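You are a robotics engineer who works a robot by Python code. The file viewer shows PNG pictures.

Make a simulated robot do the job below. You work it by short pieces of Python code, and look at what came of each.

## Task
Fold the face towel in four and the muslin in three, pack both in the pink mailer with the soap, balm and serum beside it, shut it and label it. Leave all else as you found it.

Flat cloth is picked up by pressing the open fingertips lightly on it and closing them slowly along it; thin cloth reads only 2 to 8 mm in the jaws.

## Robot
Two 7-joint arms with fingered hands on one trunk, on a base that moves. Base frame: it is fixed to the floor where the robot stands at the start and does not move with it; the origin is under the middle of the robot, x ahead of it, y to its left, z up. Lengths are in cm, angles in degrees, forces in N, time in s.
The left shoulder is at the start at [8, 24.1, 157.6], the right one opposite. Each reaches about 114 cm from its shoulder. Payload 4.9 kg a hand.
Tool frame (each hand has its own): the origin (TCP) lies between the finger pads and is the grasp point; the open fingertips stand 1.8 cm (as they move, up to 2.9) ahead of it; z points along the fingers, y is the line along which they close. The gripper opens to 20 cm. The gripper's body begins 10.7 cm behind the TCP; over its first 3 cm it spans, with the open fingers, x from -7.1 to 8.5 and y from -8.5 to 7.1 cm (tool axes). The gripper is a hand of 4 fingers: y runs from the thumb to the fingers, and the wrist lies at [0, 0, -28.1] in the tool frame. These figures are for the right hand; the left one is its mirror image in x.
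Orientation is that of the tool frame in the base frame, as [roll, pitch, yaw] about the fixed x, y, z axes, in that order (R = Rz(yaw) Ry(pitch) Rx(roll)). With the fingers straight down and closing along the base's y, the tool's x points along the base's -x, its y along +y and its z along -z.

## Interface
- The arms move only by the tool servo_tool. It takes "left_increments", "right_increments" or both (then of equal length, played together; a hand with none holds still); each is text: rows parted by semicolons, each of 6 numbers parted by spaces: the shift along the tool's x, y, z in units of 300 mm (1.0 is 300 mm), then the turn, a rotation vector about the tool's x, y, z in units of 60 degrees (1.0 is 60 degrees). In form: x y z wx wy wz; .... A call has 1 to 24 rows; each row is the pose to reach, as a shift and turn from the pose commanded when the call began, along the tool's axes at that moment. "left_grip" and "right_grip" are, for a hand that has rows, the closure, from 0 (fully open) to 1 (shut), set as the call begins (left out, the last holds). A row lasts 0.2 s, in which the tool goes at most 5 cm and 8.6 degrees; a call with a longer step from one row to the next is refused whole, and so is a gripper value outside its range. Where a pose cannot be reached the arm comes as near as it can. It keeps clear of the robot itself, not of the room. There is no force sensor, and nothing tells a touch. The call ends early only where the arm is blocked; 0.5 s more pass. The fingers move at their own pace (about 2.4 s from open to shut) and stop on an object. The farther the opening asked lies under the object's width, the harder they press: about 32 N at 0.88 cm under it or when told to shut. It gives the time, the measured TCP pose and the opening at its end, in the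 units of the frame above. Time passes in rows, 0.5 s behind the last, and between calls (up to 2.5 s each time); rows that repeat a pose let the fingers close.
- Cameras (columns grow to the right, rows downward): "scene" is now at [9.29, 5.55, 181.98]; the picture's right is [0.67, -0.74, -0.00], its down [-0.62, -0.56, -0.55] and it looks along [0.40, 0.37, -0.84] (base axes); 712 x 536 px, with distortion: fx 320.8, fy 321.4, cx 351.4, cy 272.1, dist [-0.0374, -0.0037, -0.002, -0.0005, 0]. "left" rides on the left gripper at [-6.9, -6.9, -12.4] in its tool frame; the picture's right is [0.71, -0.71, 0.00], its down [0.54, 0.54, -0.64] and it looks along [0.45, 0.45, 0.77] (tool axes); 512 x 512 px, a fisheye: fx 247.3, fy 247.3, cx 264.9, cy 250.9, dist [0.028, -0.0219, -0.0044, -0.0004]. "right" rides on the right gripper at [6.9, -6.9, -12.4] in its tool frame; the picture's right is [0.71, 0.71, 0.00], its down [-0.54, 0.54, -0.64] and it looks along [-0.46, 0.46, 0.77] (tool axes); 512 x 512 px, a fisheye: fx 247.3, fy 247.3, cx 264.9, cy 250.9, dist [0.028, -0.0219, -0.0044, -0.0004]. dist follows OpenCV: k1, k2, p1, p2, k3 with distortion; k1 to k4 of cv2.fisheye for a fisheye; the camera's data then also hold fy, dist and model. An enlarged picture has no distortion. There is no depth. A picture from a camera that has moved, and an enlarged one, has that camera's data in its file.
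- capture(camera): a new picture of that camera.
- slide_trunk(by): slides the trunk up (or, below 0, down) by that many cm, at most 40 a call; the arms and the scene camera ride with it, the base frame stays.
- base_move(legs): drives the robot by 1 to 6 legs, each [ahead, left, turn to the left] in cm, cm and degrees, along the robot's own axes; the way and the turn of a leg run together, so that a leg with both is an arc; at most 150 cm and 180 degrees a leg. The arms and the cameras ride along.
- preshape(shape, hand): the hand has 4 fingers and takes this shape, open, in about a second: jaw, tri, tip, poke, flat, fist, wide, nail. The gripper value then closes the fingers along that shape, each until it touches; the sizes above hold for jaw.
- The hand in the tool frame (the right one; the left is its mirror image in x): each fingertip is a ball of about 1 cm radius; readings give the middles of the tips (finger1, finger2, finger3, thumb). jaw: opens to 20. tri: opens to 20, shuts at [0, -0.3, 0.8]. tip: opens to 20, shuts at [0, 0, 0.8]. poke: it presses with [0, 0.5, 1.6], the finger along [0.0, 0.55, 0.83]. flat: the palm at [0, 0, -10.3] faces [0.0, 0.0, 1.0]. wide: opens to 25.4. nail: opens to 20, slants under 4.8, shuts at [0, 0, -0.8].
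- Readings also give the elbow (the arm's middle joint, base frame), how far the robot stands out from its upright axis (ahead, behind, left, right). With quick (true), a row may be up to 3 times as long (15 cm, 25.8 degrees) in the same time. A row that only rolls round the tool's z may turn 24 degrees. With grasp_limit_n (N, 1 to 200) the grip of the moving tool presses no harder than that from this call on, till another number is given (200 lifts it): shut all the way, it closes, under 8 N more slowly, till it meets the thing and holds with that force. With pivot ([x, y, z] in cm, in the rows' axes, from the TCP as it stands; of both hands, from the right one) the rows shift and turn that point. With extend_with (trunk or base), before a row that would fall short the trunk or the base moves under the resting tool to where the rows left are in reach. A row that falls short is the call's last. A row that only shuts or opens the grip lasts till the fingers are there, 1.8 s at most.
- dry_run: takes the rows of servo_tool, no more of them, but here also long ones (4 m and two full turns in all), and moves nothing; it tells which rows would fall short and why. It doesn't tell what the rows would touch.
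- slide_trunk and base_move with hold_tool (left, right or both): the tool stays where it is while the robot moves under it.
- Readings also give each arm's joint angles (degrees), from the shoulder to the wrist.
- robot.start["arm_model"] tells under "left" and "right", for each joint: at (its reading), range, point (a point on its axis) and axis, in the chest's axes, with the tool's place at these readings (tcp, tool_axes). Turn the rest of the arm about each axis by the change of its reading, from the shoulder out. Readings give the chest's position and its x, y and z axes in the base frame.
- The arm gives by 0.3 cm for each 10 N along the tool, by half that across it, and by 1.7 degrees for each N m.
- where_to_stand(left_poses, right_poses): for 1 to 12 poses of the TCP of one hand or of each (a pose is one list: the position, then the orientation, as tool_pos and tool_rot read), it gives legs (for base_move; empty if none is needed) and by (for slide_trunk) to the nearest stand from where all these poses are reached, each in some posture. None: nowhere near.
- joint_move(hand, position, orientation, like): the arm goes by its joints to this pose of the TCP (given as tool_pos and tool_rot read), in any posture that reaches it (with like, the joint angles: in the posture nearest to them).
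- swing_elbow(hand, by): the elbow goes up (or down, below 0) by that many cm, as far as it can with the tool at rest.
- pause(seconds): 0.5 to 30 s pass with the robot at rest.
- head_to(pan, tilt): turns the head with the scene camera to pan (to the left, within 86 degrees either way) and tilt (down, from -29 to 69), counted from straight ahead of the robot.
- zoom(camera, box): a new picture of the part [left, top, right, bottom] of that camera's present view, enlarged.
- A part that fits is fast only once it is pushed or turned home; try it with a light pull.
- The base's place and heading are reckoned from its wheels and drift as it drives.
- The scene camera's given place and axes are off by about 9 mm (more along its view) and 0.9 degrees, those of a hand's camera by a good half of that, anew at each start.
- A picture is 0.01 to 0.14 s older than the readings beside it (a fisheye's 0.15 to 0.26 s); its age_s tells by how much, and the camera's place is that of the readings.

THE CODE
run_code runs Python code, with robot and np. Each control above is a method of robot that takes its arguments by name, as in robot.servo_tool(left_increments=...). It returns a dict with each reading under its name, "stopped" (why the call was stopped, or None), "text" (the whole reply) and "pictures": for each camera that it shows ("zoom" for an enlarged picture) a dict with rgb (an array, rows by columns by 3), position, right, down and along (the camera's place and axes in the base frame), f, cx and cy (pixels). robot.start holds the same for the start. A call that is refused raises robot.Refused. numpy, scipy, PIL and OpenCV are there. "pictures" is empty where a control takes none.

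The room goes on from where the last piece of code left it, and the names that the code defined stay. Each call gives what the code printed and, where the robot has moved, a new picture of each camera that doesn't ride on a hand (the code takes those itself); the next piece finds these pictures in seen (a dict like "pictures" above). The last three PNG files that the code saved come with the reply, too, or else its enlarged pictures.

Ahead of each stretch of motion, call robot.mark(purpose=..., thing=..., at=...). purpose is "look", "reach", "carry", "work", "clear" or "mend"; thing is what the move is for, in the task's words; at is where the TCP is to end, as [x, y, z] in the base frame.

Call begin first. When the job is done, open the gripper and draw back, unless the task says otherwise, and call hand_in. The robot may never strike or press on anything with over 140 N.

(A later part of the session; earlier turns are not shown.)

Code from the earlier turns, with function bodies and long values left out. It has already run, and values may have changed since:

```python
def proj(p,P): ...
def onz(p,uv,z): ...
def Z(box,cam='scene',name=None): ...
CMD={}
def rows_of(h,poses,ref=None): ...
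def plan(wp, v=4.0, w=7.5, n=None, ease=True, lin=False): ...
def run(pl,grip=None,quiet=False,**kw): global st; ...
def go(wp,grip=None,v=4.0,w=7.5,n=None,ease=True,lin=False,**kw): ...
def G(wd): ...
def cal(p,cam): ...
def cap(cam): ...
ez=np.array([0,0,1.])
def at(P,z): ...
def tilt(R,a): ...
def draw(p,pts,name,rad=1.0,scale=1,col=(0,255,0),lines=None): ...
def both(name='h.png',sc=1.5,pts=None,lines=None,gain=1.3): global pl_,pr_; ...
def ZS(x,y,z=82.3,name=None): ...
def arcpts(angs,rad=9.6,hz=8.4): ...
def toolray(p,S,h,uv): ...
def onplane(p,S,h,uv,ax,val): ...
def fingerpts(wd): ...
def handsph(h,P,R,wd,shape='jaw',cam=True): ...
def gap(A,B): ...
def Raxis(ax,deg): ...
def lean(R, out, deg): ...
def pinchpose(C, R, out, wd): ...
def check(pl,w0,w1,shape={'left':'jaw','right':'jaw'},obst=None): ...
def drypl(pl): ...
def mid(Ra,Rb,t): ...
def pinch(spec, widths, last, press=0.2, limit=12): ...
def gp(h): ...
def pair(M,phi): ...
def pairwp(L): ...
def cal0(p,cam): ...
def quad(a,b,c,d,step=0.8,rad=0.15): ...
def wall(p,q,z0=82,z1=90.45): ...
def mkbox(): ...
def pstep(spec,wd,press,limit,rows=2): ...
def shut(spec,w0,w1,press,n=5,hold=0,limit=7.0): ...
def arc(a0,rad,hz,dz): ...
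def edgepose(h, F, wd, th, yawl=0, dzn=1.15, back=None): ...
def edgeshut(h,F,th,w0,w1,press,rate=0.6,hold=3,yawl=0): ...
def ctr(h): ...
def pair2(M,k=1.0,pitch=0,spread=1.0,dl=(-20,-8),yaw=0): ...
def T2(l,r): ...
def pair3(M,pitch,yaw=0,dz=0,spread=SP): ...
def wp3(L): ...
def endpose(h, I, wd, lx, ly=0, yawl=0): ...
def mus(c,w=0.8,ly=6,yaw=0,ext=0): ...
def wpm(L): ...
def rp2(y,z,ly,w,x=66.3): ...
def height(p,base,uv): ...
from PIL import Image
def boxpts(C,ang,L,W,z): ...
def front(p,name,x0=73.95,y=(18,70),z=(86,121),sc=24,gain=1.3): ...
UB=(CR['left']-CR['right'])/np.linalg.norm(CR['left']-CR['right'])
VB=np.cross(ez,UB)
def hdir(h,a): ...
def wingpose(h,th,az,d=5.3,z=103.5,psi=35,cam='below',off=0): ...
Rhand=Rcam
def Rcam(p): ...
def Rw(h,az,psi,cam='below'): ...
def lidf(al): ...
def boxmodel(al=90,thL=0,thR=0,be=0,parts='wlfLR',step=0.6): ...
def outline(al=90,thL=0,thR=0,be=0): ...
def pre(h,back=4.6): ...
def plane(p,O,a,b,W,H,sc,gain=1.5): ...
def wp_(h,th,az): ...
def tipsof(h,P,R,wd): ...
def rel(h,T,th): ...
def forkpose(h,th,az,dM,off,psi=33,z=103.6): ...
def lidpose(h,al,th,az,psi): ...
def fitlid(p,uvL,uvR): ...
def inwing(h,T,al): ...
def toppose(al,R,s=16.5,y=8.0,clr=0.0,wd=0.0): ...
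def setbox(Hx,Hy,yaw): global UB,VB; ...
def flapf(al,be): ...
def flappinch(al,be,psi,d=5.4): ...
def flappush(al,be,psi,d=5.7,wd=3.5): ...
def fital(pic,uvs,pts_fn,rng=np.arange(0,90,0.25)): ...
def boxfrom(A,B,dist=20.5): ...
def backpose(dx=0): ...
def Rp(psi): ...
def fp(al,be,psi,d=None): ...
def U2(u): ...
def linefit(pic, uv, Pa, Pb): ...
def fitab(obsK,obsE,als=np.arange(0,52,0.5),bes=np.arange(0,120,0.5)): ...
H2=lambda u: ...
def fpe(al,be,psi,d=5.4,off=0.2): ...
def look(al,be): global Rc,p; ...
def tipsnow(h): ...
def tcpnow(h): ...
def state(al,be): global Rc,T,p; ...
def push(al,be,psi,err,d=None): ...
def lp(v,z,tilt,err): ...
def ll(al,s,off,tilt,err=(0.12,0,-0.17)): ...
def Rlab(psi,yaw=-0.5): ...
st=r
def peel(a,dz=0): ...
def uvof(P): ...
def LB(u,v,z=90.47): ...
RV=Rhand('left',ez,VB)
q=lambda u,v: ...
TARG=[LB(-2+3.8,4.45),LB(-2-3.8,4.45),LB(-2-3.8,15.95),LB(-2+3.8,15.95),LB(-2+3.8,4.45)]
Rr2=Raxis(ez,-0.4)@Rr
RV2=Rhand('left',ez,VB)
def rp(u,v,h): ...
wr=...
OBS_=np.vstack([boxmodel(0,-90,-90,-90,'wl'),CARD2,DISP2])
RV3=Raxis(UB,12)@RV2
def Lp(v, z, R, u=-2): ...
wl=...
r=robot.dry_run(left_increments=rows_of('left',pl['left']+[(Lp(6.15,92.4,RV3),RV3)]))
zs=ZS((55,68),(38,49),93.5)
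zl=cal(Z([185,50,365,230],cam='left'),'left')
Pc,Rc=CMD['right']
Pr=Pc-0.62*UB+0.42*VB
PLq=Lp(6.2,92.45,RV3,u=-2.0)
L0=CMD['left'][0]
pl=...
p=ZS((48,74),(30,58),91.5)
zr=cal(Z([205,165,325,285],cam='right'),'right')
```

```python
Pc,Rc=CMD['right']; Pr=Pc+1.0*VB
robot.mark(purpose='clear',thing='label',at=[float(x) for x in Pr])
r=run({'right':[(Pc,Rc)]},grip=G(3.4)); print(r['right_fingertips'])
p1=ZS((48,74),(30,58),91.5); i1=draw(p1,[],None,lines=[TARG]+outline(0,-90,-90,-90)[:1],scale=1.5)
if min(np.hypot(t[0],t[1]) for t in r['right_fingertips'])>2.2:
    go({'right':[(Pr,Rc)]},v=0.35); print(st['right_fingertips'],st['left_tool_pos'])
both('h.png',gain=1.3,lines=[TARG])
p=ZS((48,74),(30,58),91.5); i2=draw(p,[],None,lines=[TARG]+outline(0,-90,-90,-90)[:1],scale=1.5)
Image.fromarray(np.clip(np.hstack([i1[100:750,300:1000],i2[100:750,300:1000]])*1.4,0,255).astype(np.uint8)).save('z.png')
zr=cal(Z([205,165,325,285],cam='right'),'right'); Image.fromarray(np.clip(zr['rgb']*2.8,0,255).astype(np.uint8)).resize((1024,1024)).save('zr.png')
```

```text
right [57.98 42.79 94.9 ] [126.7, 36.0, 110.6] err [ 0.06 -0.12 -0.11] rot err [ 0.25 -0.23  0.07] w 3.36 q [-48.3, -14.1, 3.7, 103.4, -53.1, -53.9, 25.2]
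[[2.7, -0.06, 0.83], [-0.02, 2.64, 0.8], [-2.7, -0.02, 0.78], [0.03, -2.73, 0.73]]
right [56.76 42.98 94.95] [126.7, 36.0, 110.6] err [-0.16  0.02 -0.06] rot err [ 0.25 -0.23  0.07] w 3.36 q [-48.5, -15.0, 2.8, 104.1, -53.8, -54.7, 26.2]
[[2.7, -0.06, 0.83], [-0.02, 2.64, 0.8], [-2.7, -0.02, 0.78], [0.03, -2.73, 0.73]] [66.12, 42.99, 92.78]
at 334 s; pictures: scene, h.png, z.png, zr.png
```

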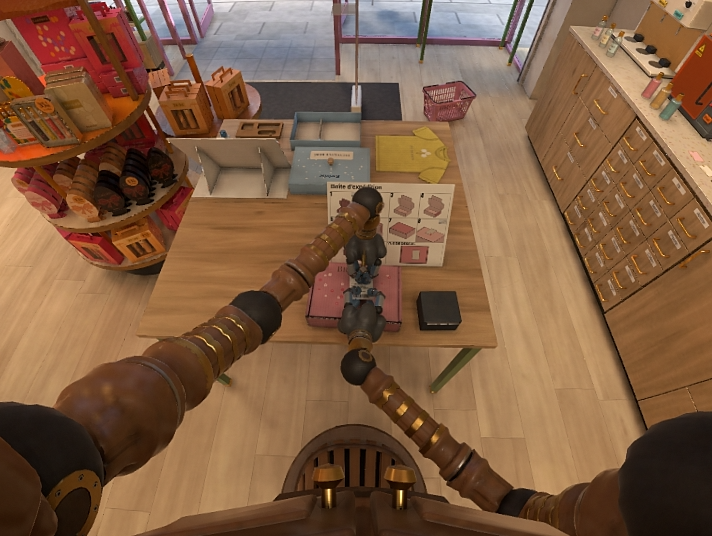

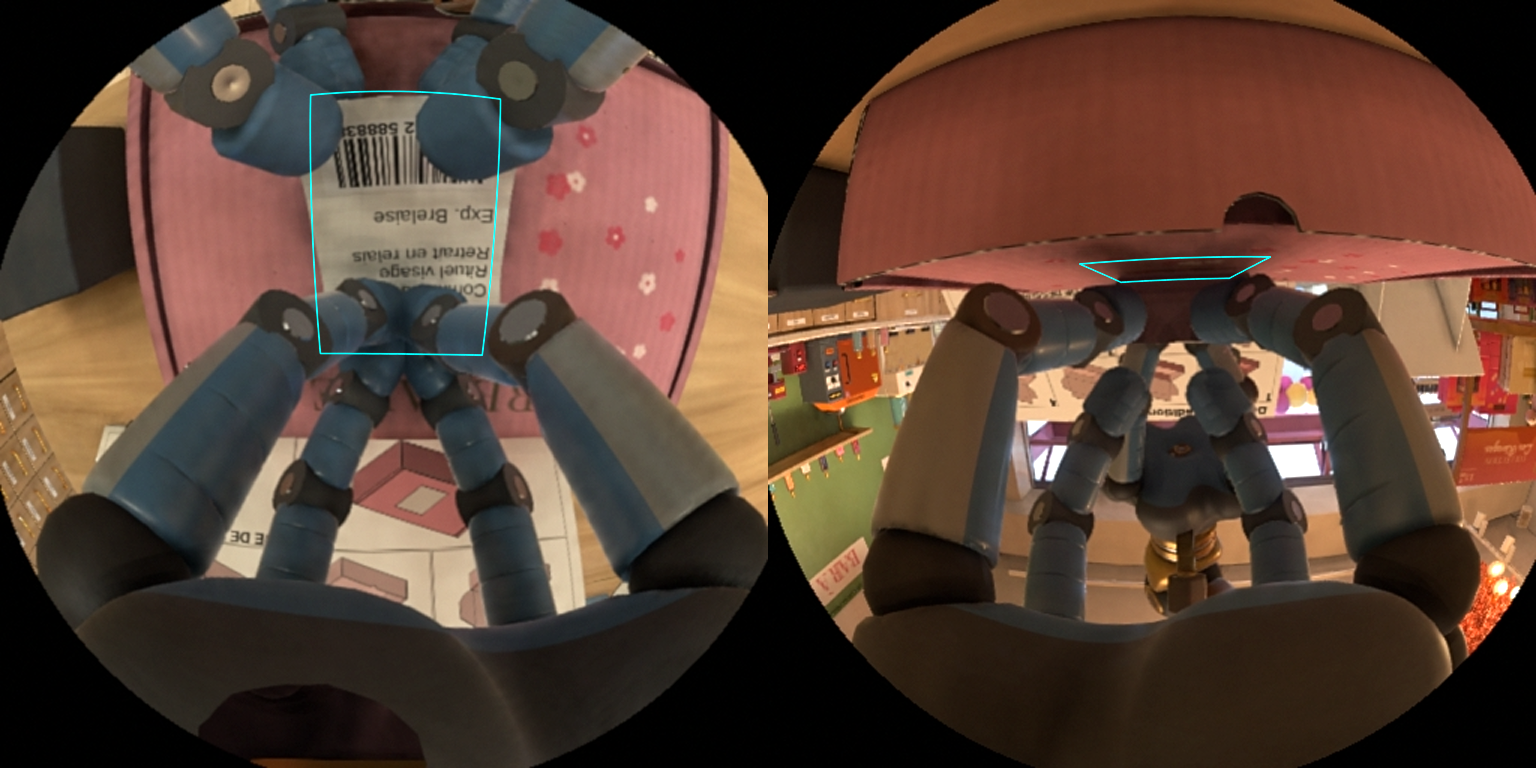

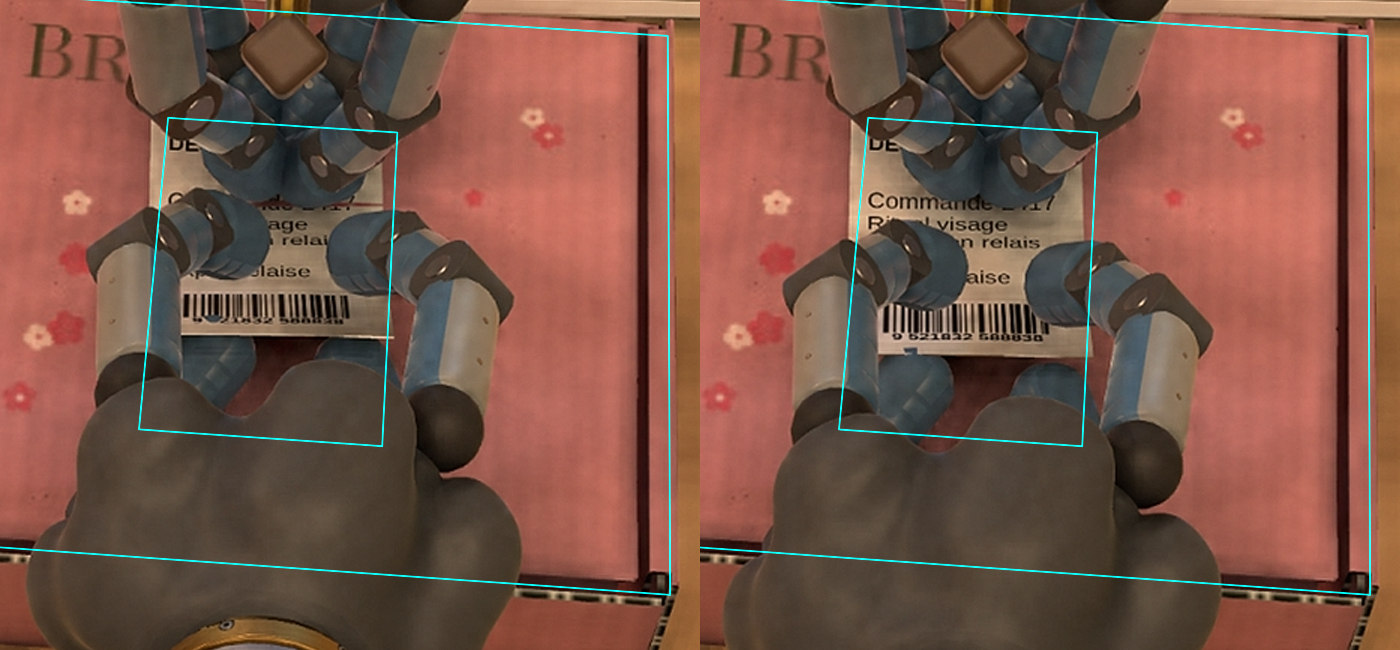

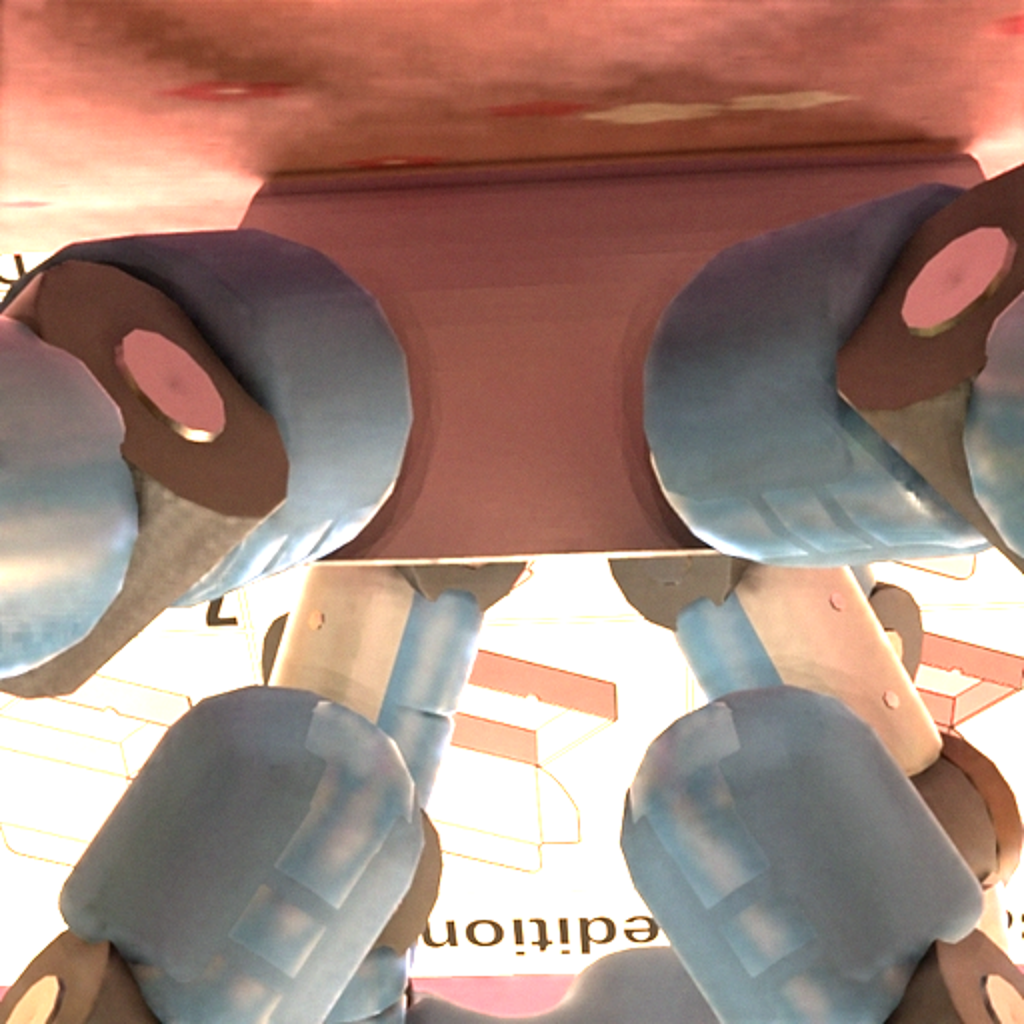

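```python
Pc,Rc=CMD['right']; Pr=Pc+7.0*VB+0.6*ez
robot.mark(purpose='clear',thing='label',at=[float(x) for x in Pr])
go({'right':[(Pc+2.5*VB-0.1*ez,Rc),(Pr,Rc)]},v=1.1); print(st['left_tool_pos'])
both('h.png',gain=1.3,lines=[TARG])
p=ZS((48,74),(30,58),91.5); draw(p,[],'z.png',lines=[TARG]+outline(0,-90,-90,-90)[:1],scale=1.5)
zr=cal(Z([205,145,325,225],cam='right'),'right'); Image.fromarray(np.clip(zr['rgb']*2.0,0,255).astype(np.uint8)).resize((1024,int(1024*zr['rgb'].shape[0]/zr['rgb'].shape[1]))).save('zr.png')
```

```text
right [49.87 43.25 95.64] [126.7, 36.0, 110.6] err [-0.06 -0.08  0.03] rot err [ 0.25 -0.23  0.07] w 3.36 q [-49.5, -20.5, -3.5, 109.2, -58.3, -60.3, 31.2]
[66.12, 42.98, 92.78]
at 336 s; pictures: scene, h.png, z.png, zr.png
```

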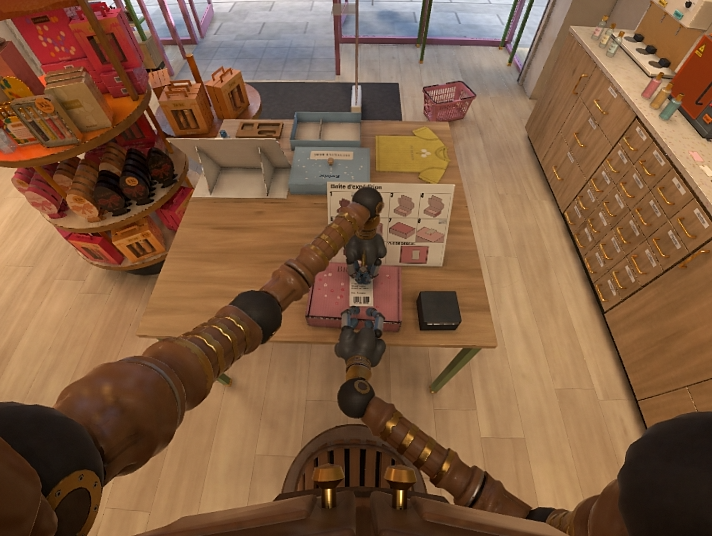

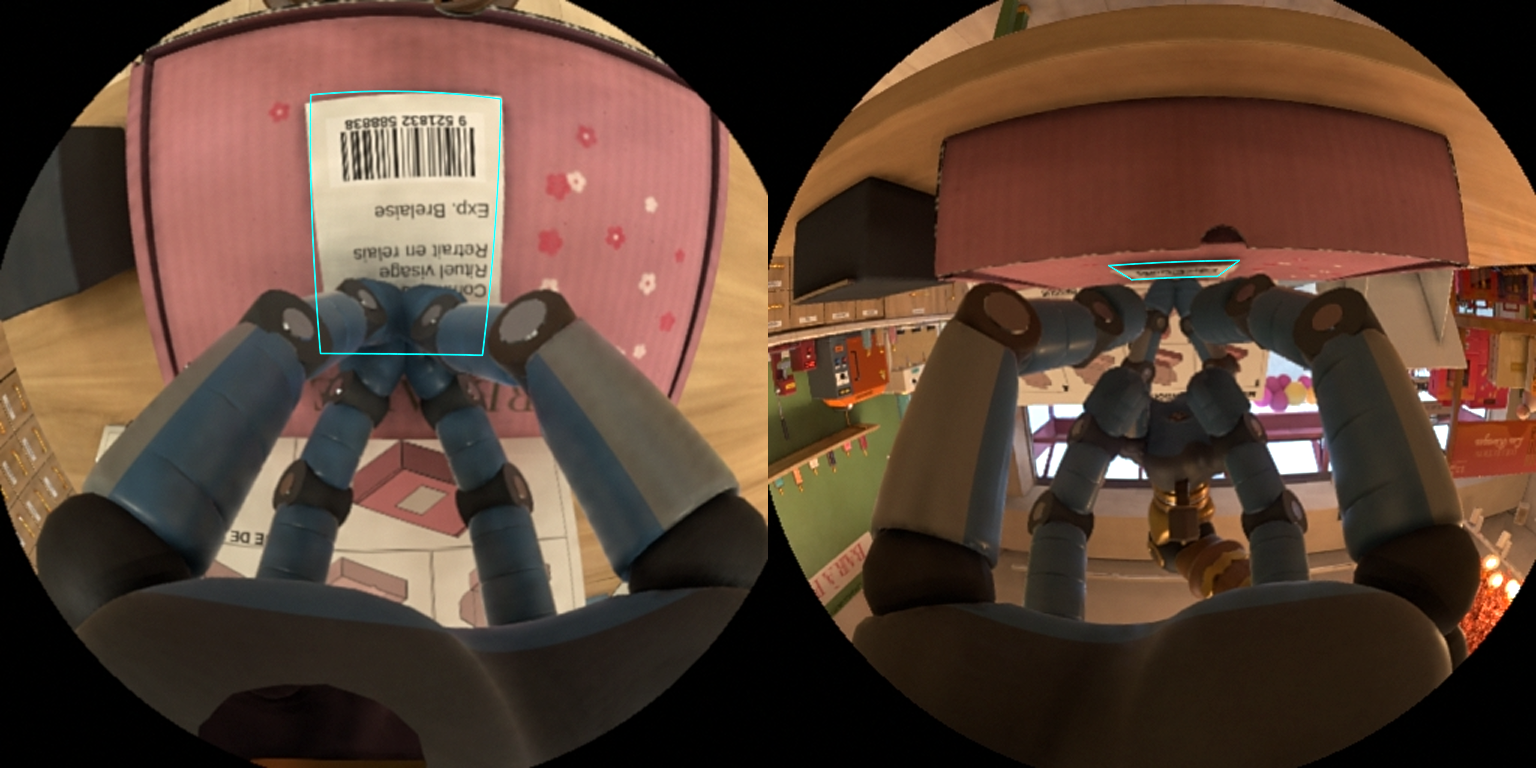

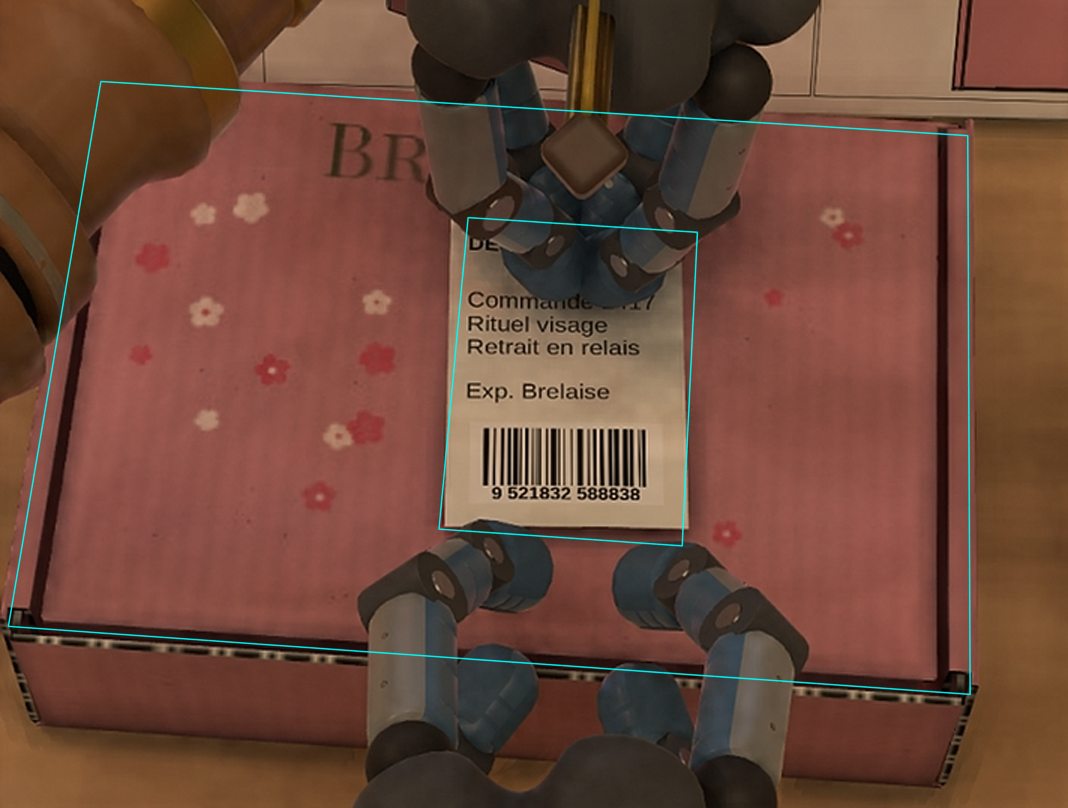

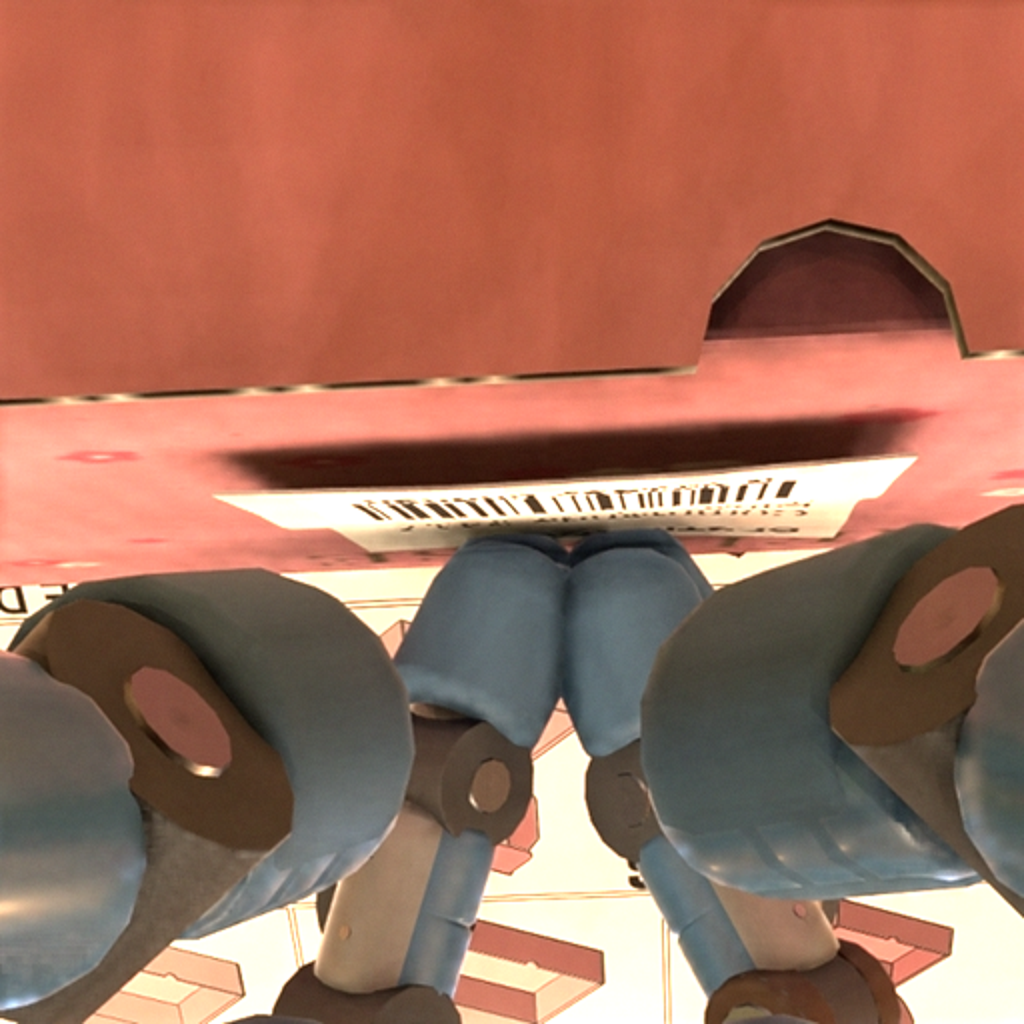

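```python
c1=onz(p,q(445,526),90.9); c2=onz(p,q(688,528),90.9); c0=onz(p,q(451,228),90.5); print(uvof(c0),uvof(c1),uvof(c2))
LV=(c1-c0); LV[2]=0; LV/=np.linalg.norm(LV); LU=np.cross(LV,ez); print(LV,LU,np.degrees(np.arcsin(np.cross(VB,LV)[2])))
LC=(c1+c2)/2-5.75*LV; LC[2]=90.47; print('centre',LC,uvof(LC))
RP=Rhand('left',ez,LV)
Pc,Rc=CMD['right']; Prest=np.array([44.0,24.0,100.5]); Rrest=Rlab(31,4)
PA=LC-2.5*LV-np.array([0.1,0.05,0])
wl=[(CMD['left'][0]+np.array([0,0,1.6]),Raxis(UB,10)@RV2),(np.r_[(CMD['left'][0]*0.5+PA*0.5)[:2],95.0],Raxis(UB,5)@RV2),(np.r_[PA[:2],94.8],RP)]
wr=[(Pc+np.array([-3,-2.5,1.5]),Rc),(np.array([44.8,32,99.6]),Rc),(Prest,Rrest)]
pl=plan({'left':wl,'right':wr},v=2.4)
check(pl,{'left':0,'right':3.4},{'left':5,'right':20},obst=OBS_)
N=len(pl['left']); print([round(gap(handsph('right',*pl['right'][i],min(20,3.4+1.7*(i+1))),OBS_),1) for i in range(N)])
drypl(pl)
```

```text
[ 2.31  4.93 -0.05] [ 1.58 16.06  0.35] [-5.96 15.55  0.35]
[-1.   -0.01  0.  ] [-0.01  1.    0.  ] 3.7595640002380732
centre [61.97 43.35 90.47] [-1.81 10.07 -0.08]
rows 11 hand gap min 8.2 at 5 lowest 90.6 obst -0.1 at 0
[np.float64(2.6), np.float64(4.2), np.float64(5.5), np.float64(6.3), np.float64(7.0), np.float64(7.6), np.float64(8.1), np.float64(8.7), np.float64(9.4), np.float64(9.9), np.float64(9.9)]
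every row is in reach
at 336 s; pictures: scene
```

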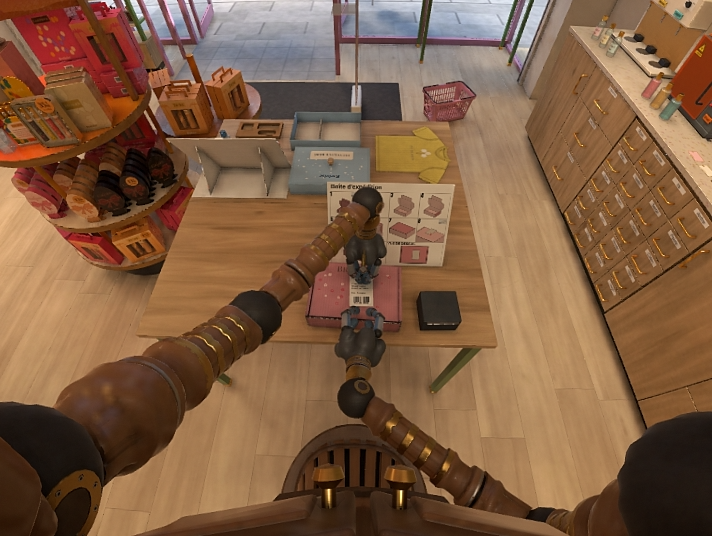

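```python
# let the left leave the label early, so that its fingers spread in the air
for i,dz in enumerate([0.6,1.0,0.9,0.7,0.4,0.2]):
    P,R=pl['left'][i]; pl['left'][i]=(P+dz*ez,R)
print([round(x[0][2],1) for x in pl['left']])
robot.mark(purpose='clear',thing='label',at=[float(x) for x in Prest])
run(pl,grip={'left':G(5.0),'right':0.0})
print(st['left_fingertips'])
both('h.png',gain=1.3,lines=[TARG])
p=ZS((48,74),(30,58),91.5); draw(p,[],'z.png',lines=[TARG]+outline(0,-90,-90,-90)[:1],scale=1.5)
def ZH(cam,P,m=6,gain=1.5,name='zr.png'):
    c=cal(cap(cam),cam); uv=proj(c,P); lo=np.maximum(uv.min(0)-m,0); hi=np.minimum(uv.max(0)+m,511)
    z=cal(Z([lo[0],lo[1],hi[0],hi[1]],cam=cam),cam); im=np.clip(z['rgb']*gain,0,255).astype(np.uint8)
    Image.fromarray(im).resize((im.shape[1]*2,im.shape[0]*2),Image.BICUBIC).save(name); return z
zr=ZH('right',TARG,m=14)
```

```text
[np.float64(93.4), np.float64(94.6), np.float64(95.1), np.float64(95.2), np.float64(95.2), np.float64(95.2), np.float64(95.0), np.float64(95.0), np.float64(94.9), np.float64(94.8), np.float64(94.8)]
left [64.43 43.42 94.61] [179.9, -0.2, 45.9] err [ 0.06  0.08 -0.19] rot err [ 0.07 -0.21  0.15] w 4.98 q [5.6, 26.8, -44.1, 81.4, 18.3, -100.5, -5.7]
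right [ 43.86  23.81 100.4 ] [130.3, 37.4, 121.4] err [-0.14 -0.19 -0.1 ] rot err [-0.05 -0.09  0.18] w 19.94 q [-55.6, -49.6, 12.5, 129.6, -45.4, -44.9, 25.3]
[[-3.46, -0.05, 0.73], [-0.11, 3.54, 0.81], [3.54, -0.01, 0.82], [0.03, -3.43, 0.82]]
at 340 s; pictures: scene, h.png, z.png, zr.png
```

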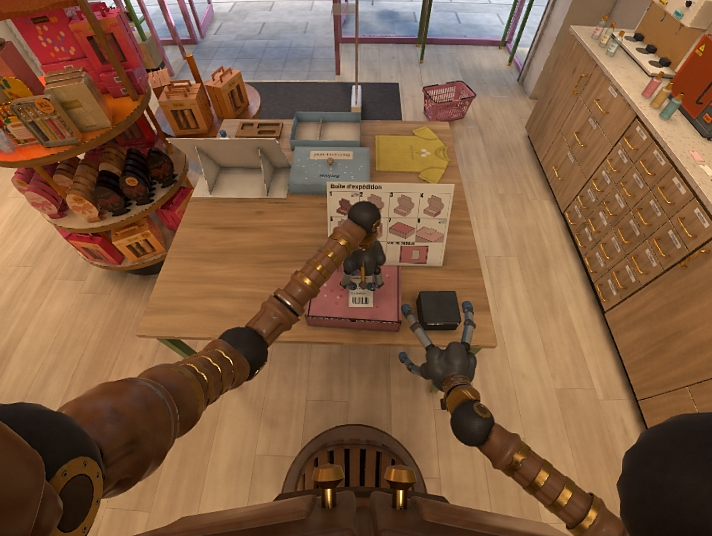

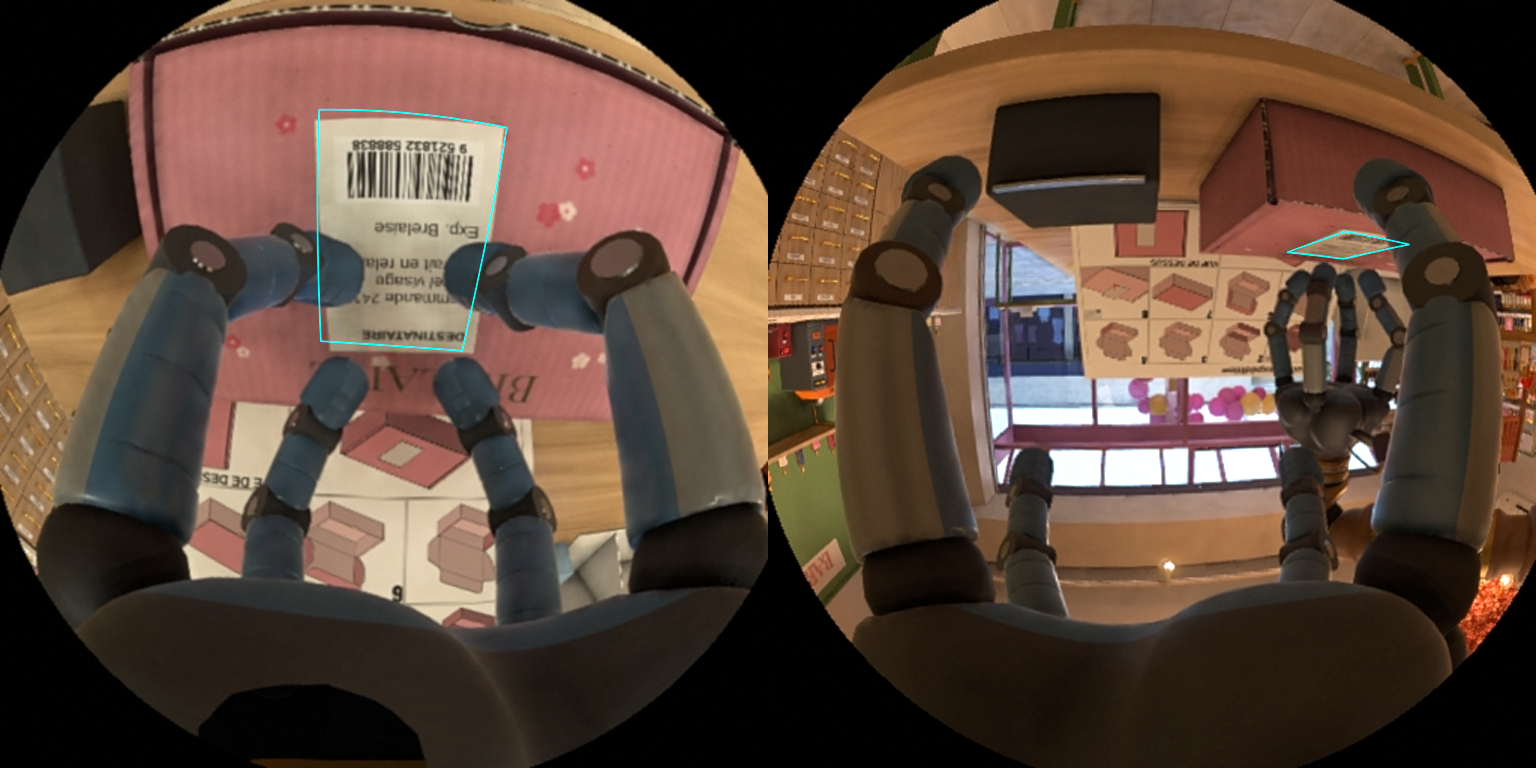

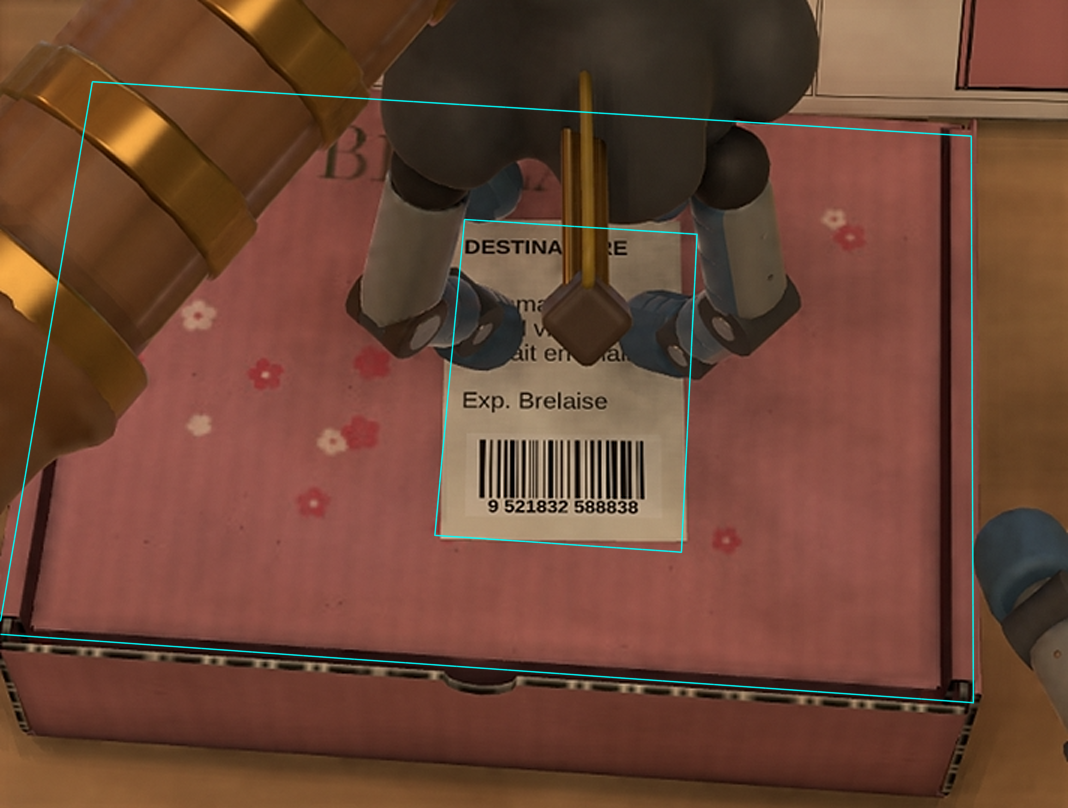

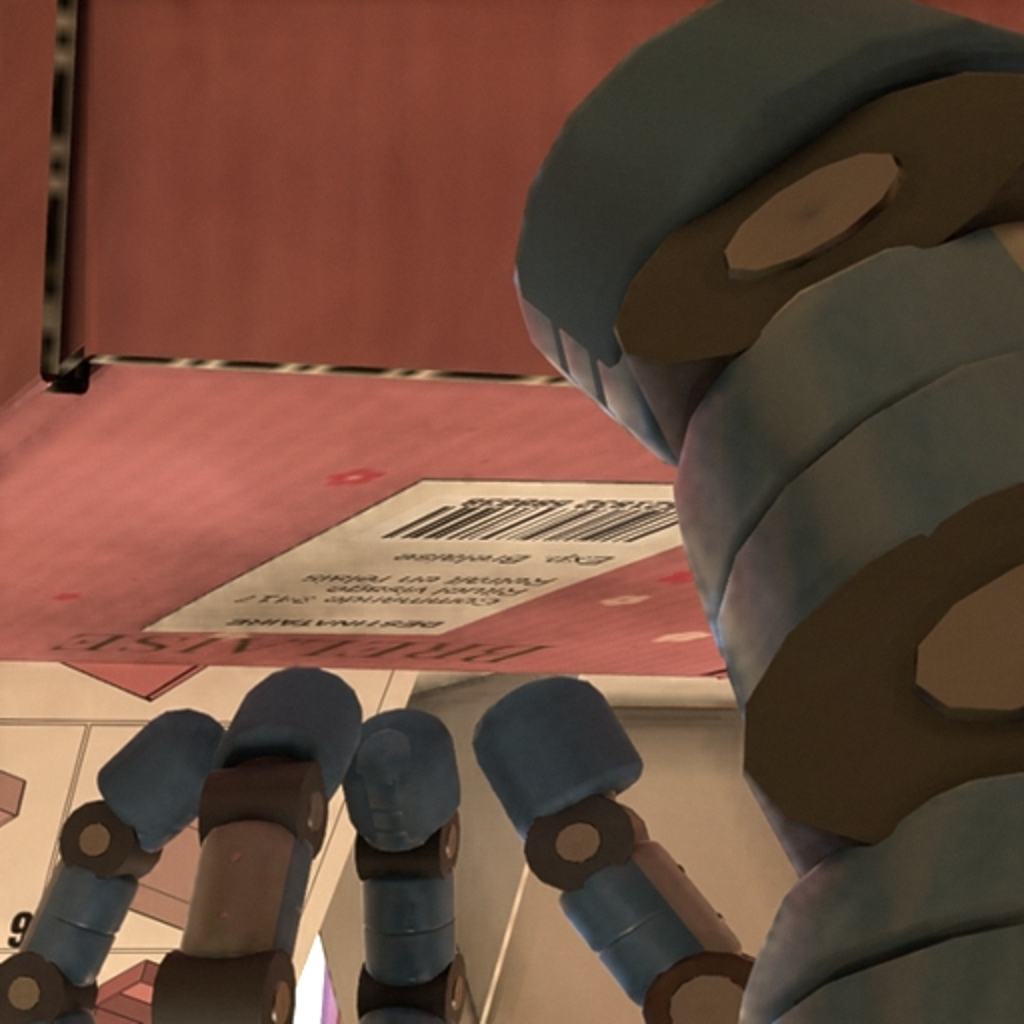

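```python
c1=onz(p,q(441,538),90.5); c2=onz(p,q(686,540),90.5); c3=onz(p,q(679,221),90.5); print(uvof(c1),uvof(c2),uvof(c3))
LC=(c1+c3)/2; LC[2]=90.47; print(LC,uvof(LC),np.linalg.norm(c2-c3),np.linalg.norm(c1-c2))
def LP(s,z): P=LC+s*LV-np.array([0.1,0.05,0]); return np.r_[P[:2],z]
robot.mark(purpose='work',thing='label',at=[float(x) for x in LP(-2.4,92.4)])
pl={'left':[(LP(-2.4,z),RP) for z in (94.3,93.5,92.8,92.3,92.0,91.9)]}
run(pl); print(st['left_fingertips'])
both('h.png',gain=1.3)
zr=ZH('right',TARG,m=14)
```

```text
[ 1.59 16.06 -0.05] [-5.94 15.56 -0.05] [-5.21  4.02 -0.05]
[62.   43.35 90.47] [-1.81 10.04 -0.08] 11.555307829306868 7.5383927838318865
left [64.43 43.43 92.3 ] [179.7, -0.5, 45.9] err [0.14 0.1  0.4 ] rot err [ 0.15 -0.56  0.15] w 5.12 q [5.2, 26.2, -44.2, 78.9, 17.6, -97.3, -6.2]
[[-3.42, 0.03, 0.83], [0.05, 3.39, 0.66], [3.53, 0.01, 0.7], [0.03, -3.43, 0.82]]
at 341 s; pictures: scene, h.png, zr.png
```

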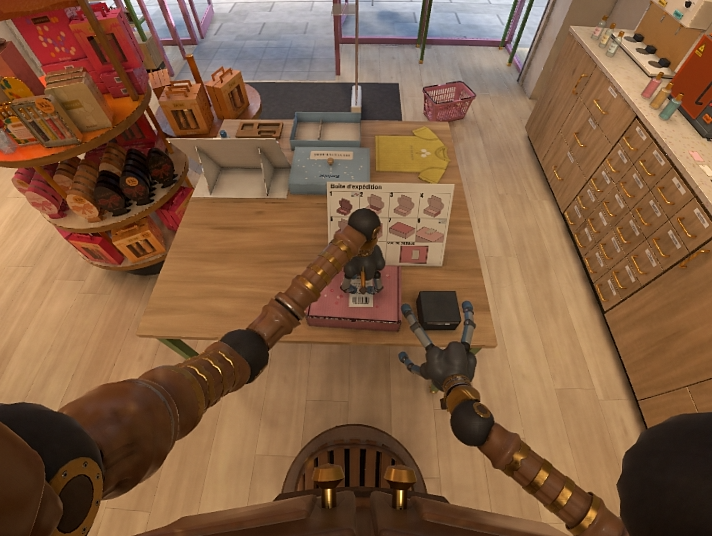

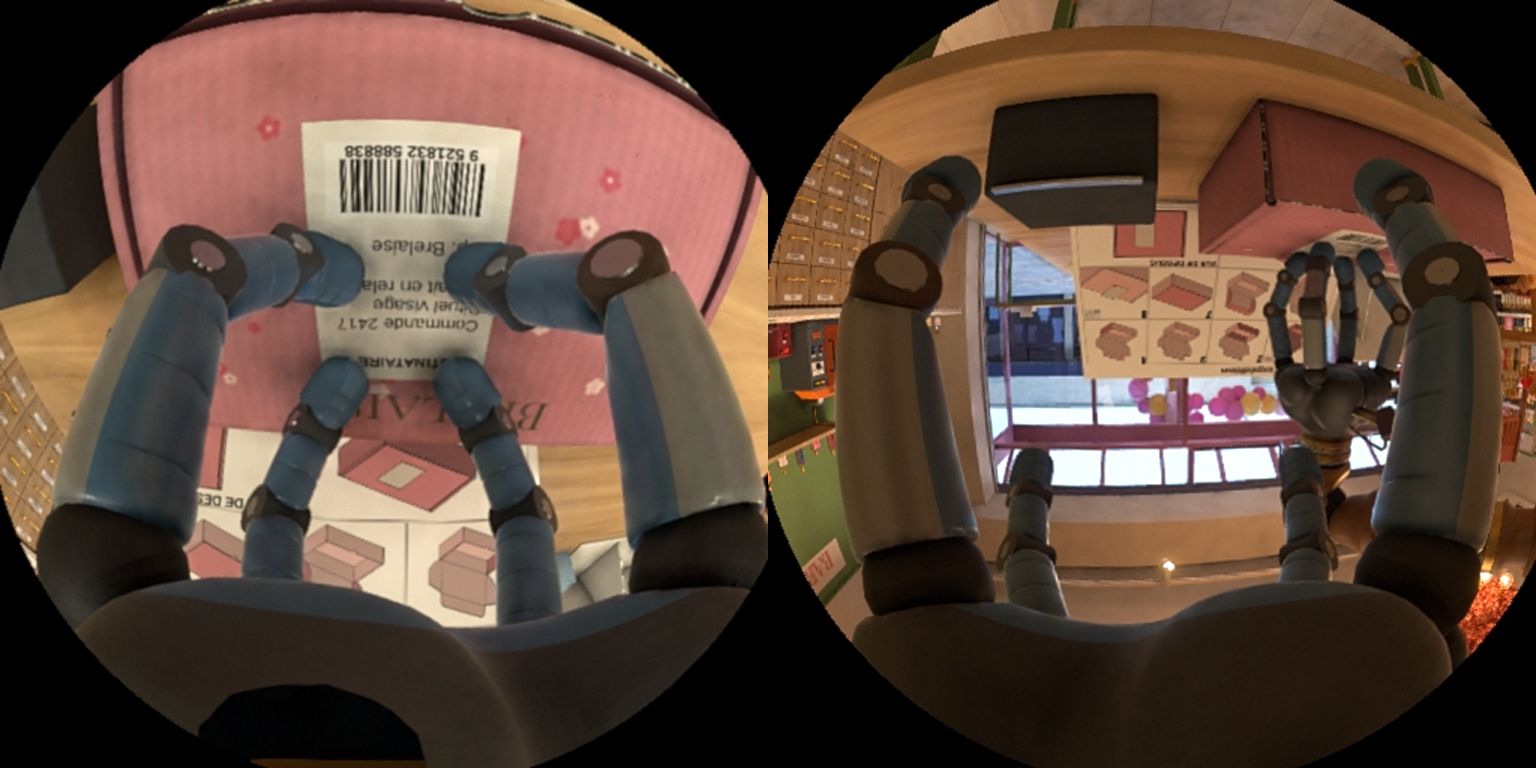

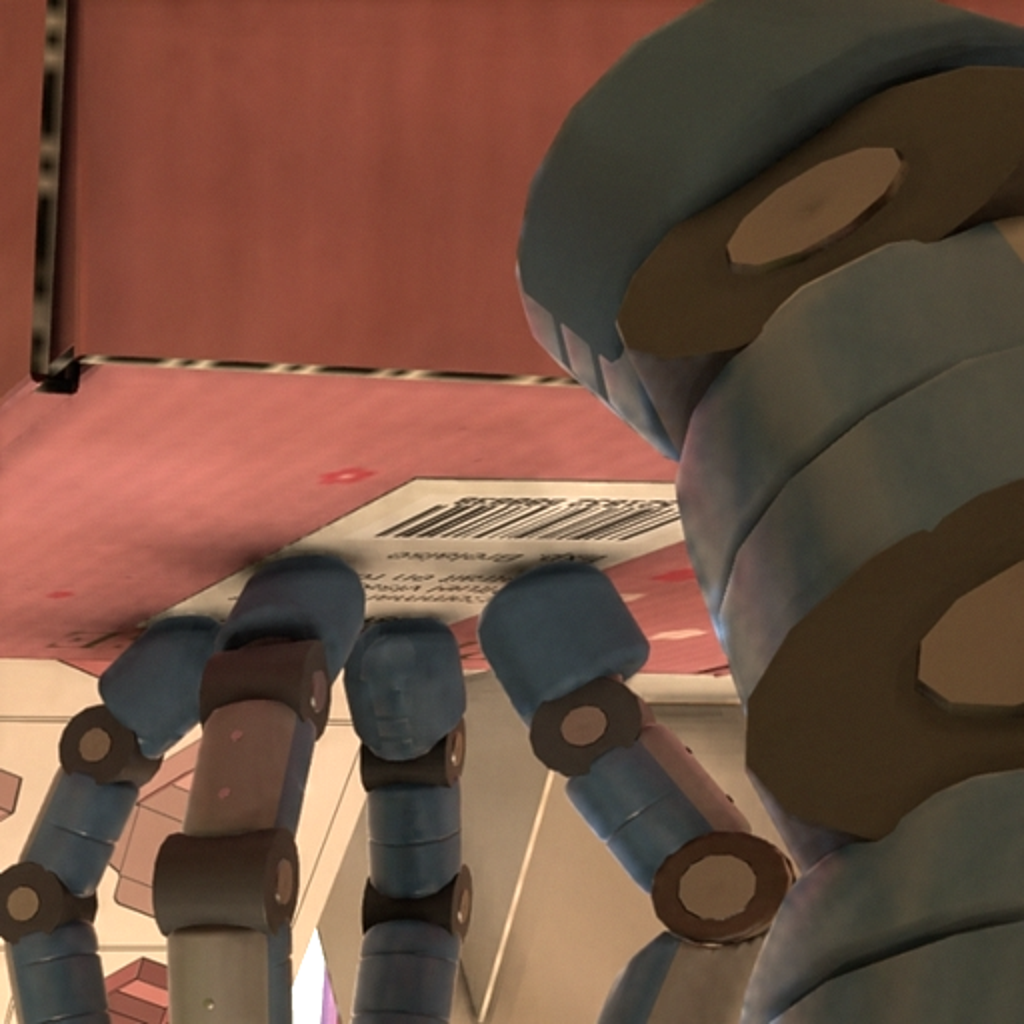

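```python
def hop(s0,s1,zp=91.85,hold=2):
    return [(LP(s0+(s1-s0)*t,z),RP) for t,z in [(0,92.6),(0.08,93.3),(0.5,93.6),(0.92,93.3),(1,92.7),(1,92.2),(1,zp)]+[(1,zp)]*hold]
robot.mark(purpose='work',thing='label',at=[float(x) for x in LP(2.5,92.3)])
run({'left':hop(-2.4,0.0,hold=3)+hop(0.0,2.5,hold=1)}); print(st['left_fingertips'])
both('h.png',gain=1.3)
zr=ZH('right',TARG,m=14)
p=ZS((48,74),(30,58),91.5); draw(p,[],'z.png',lines=[TARG]+outline(0,-90,-90,-90)[:1],scale=1.5)
```

```text
left [59.54 43.29 92.26] [179.7, -0.4, 46.0] err [0.14 0.02 0.41] rot err [ 0.08 -0.49  0.25] w 5.11 q [7.4, 19.8, -45.1, 87.0, 13.7, -100.4, -5.9]
[[-3.42, 0.03, 0.83], [0.05, 3.39, 0.66], [3.52, -0.1, 0.79], [0.03, -3.43, 0.82]]
at 345 s; pictures: scene, h.png, zr.png, z.png
```

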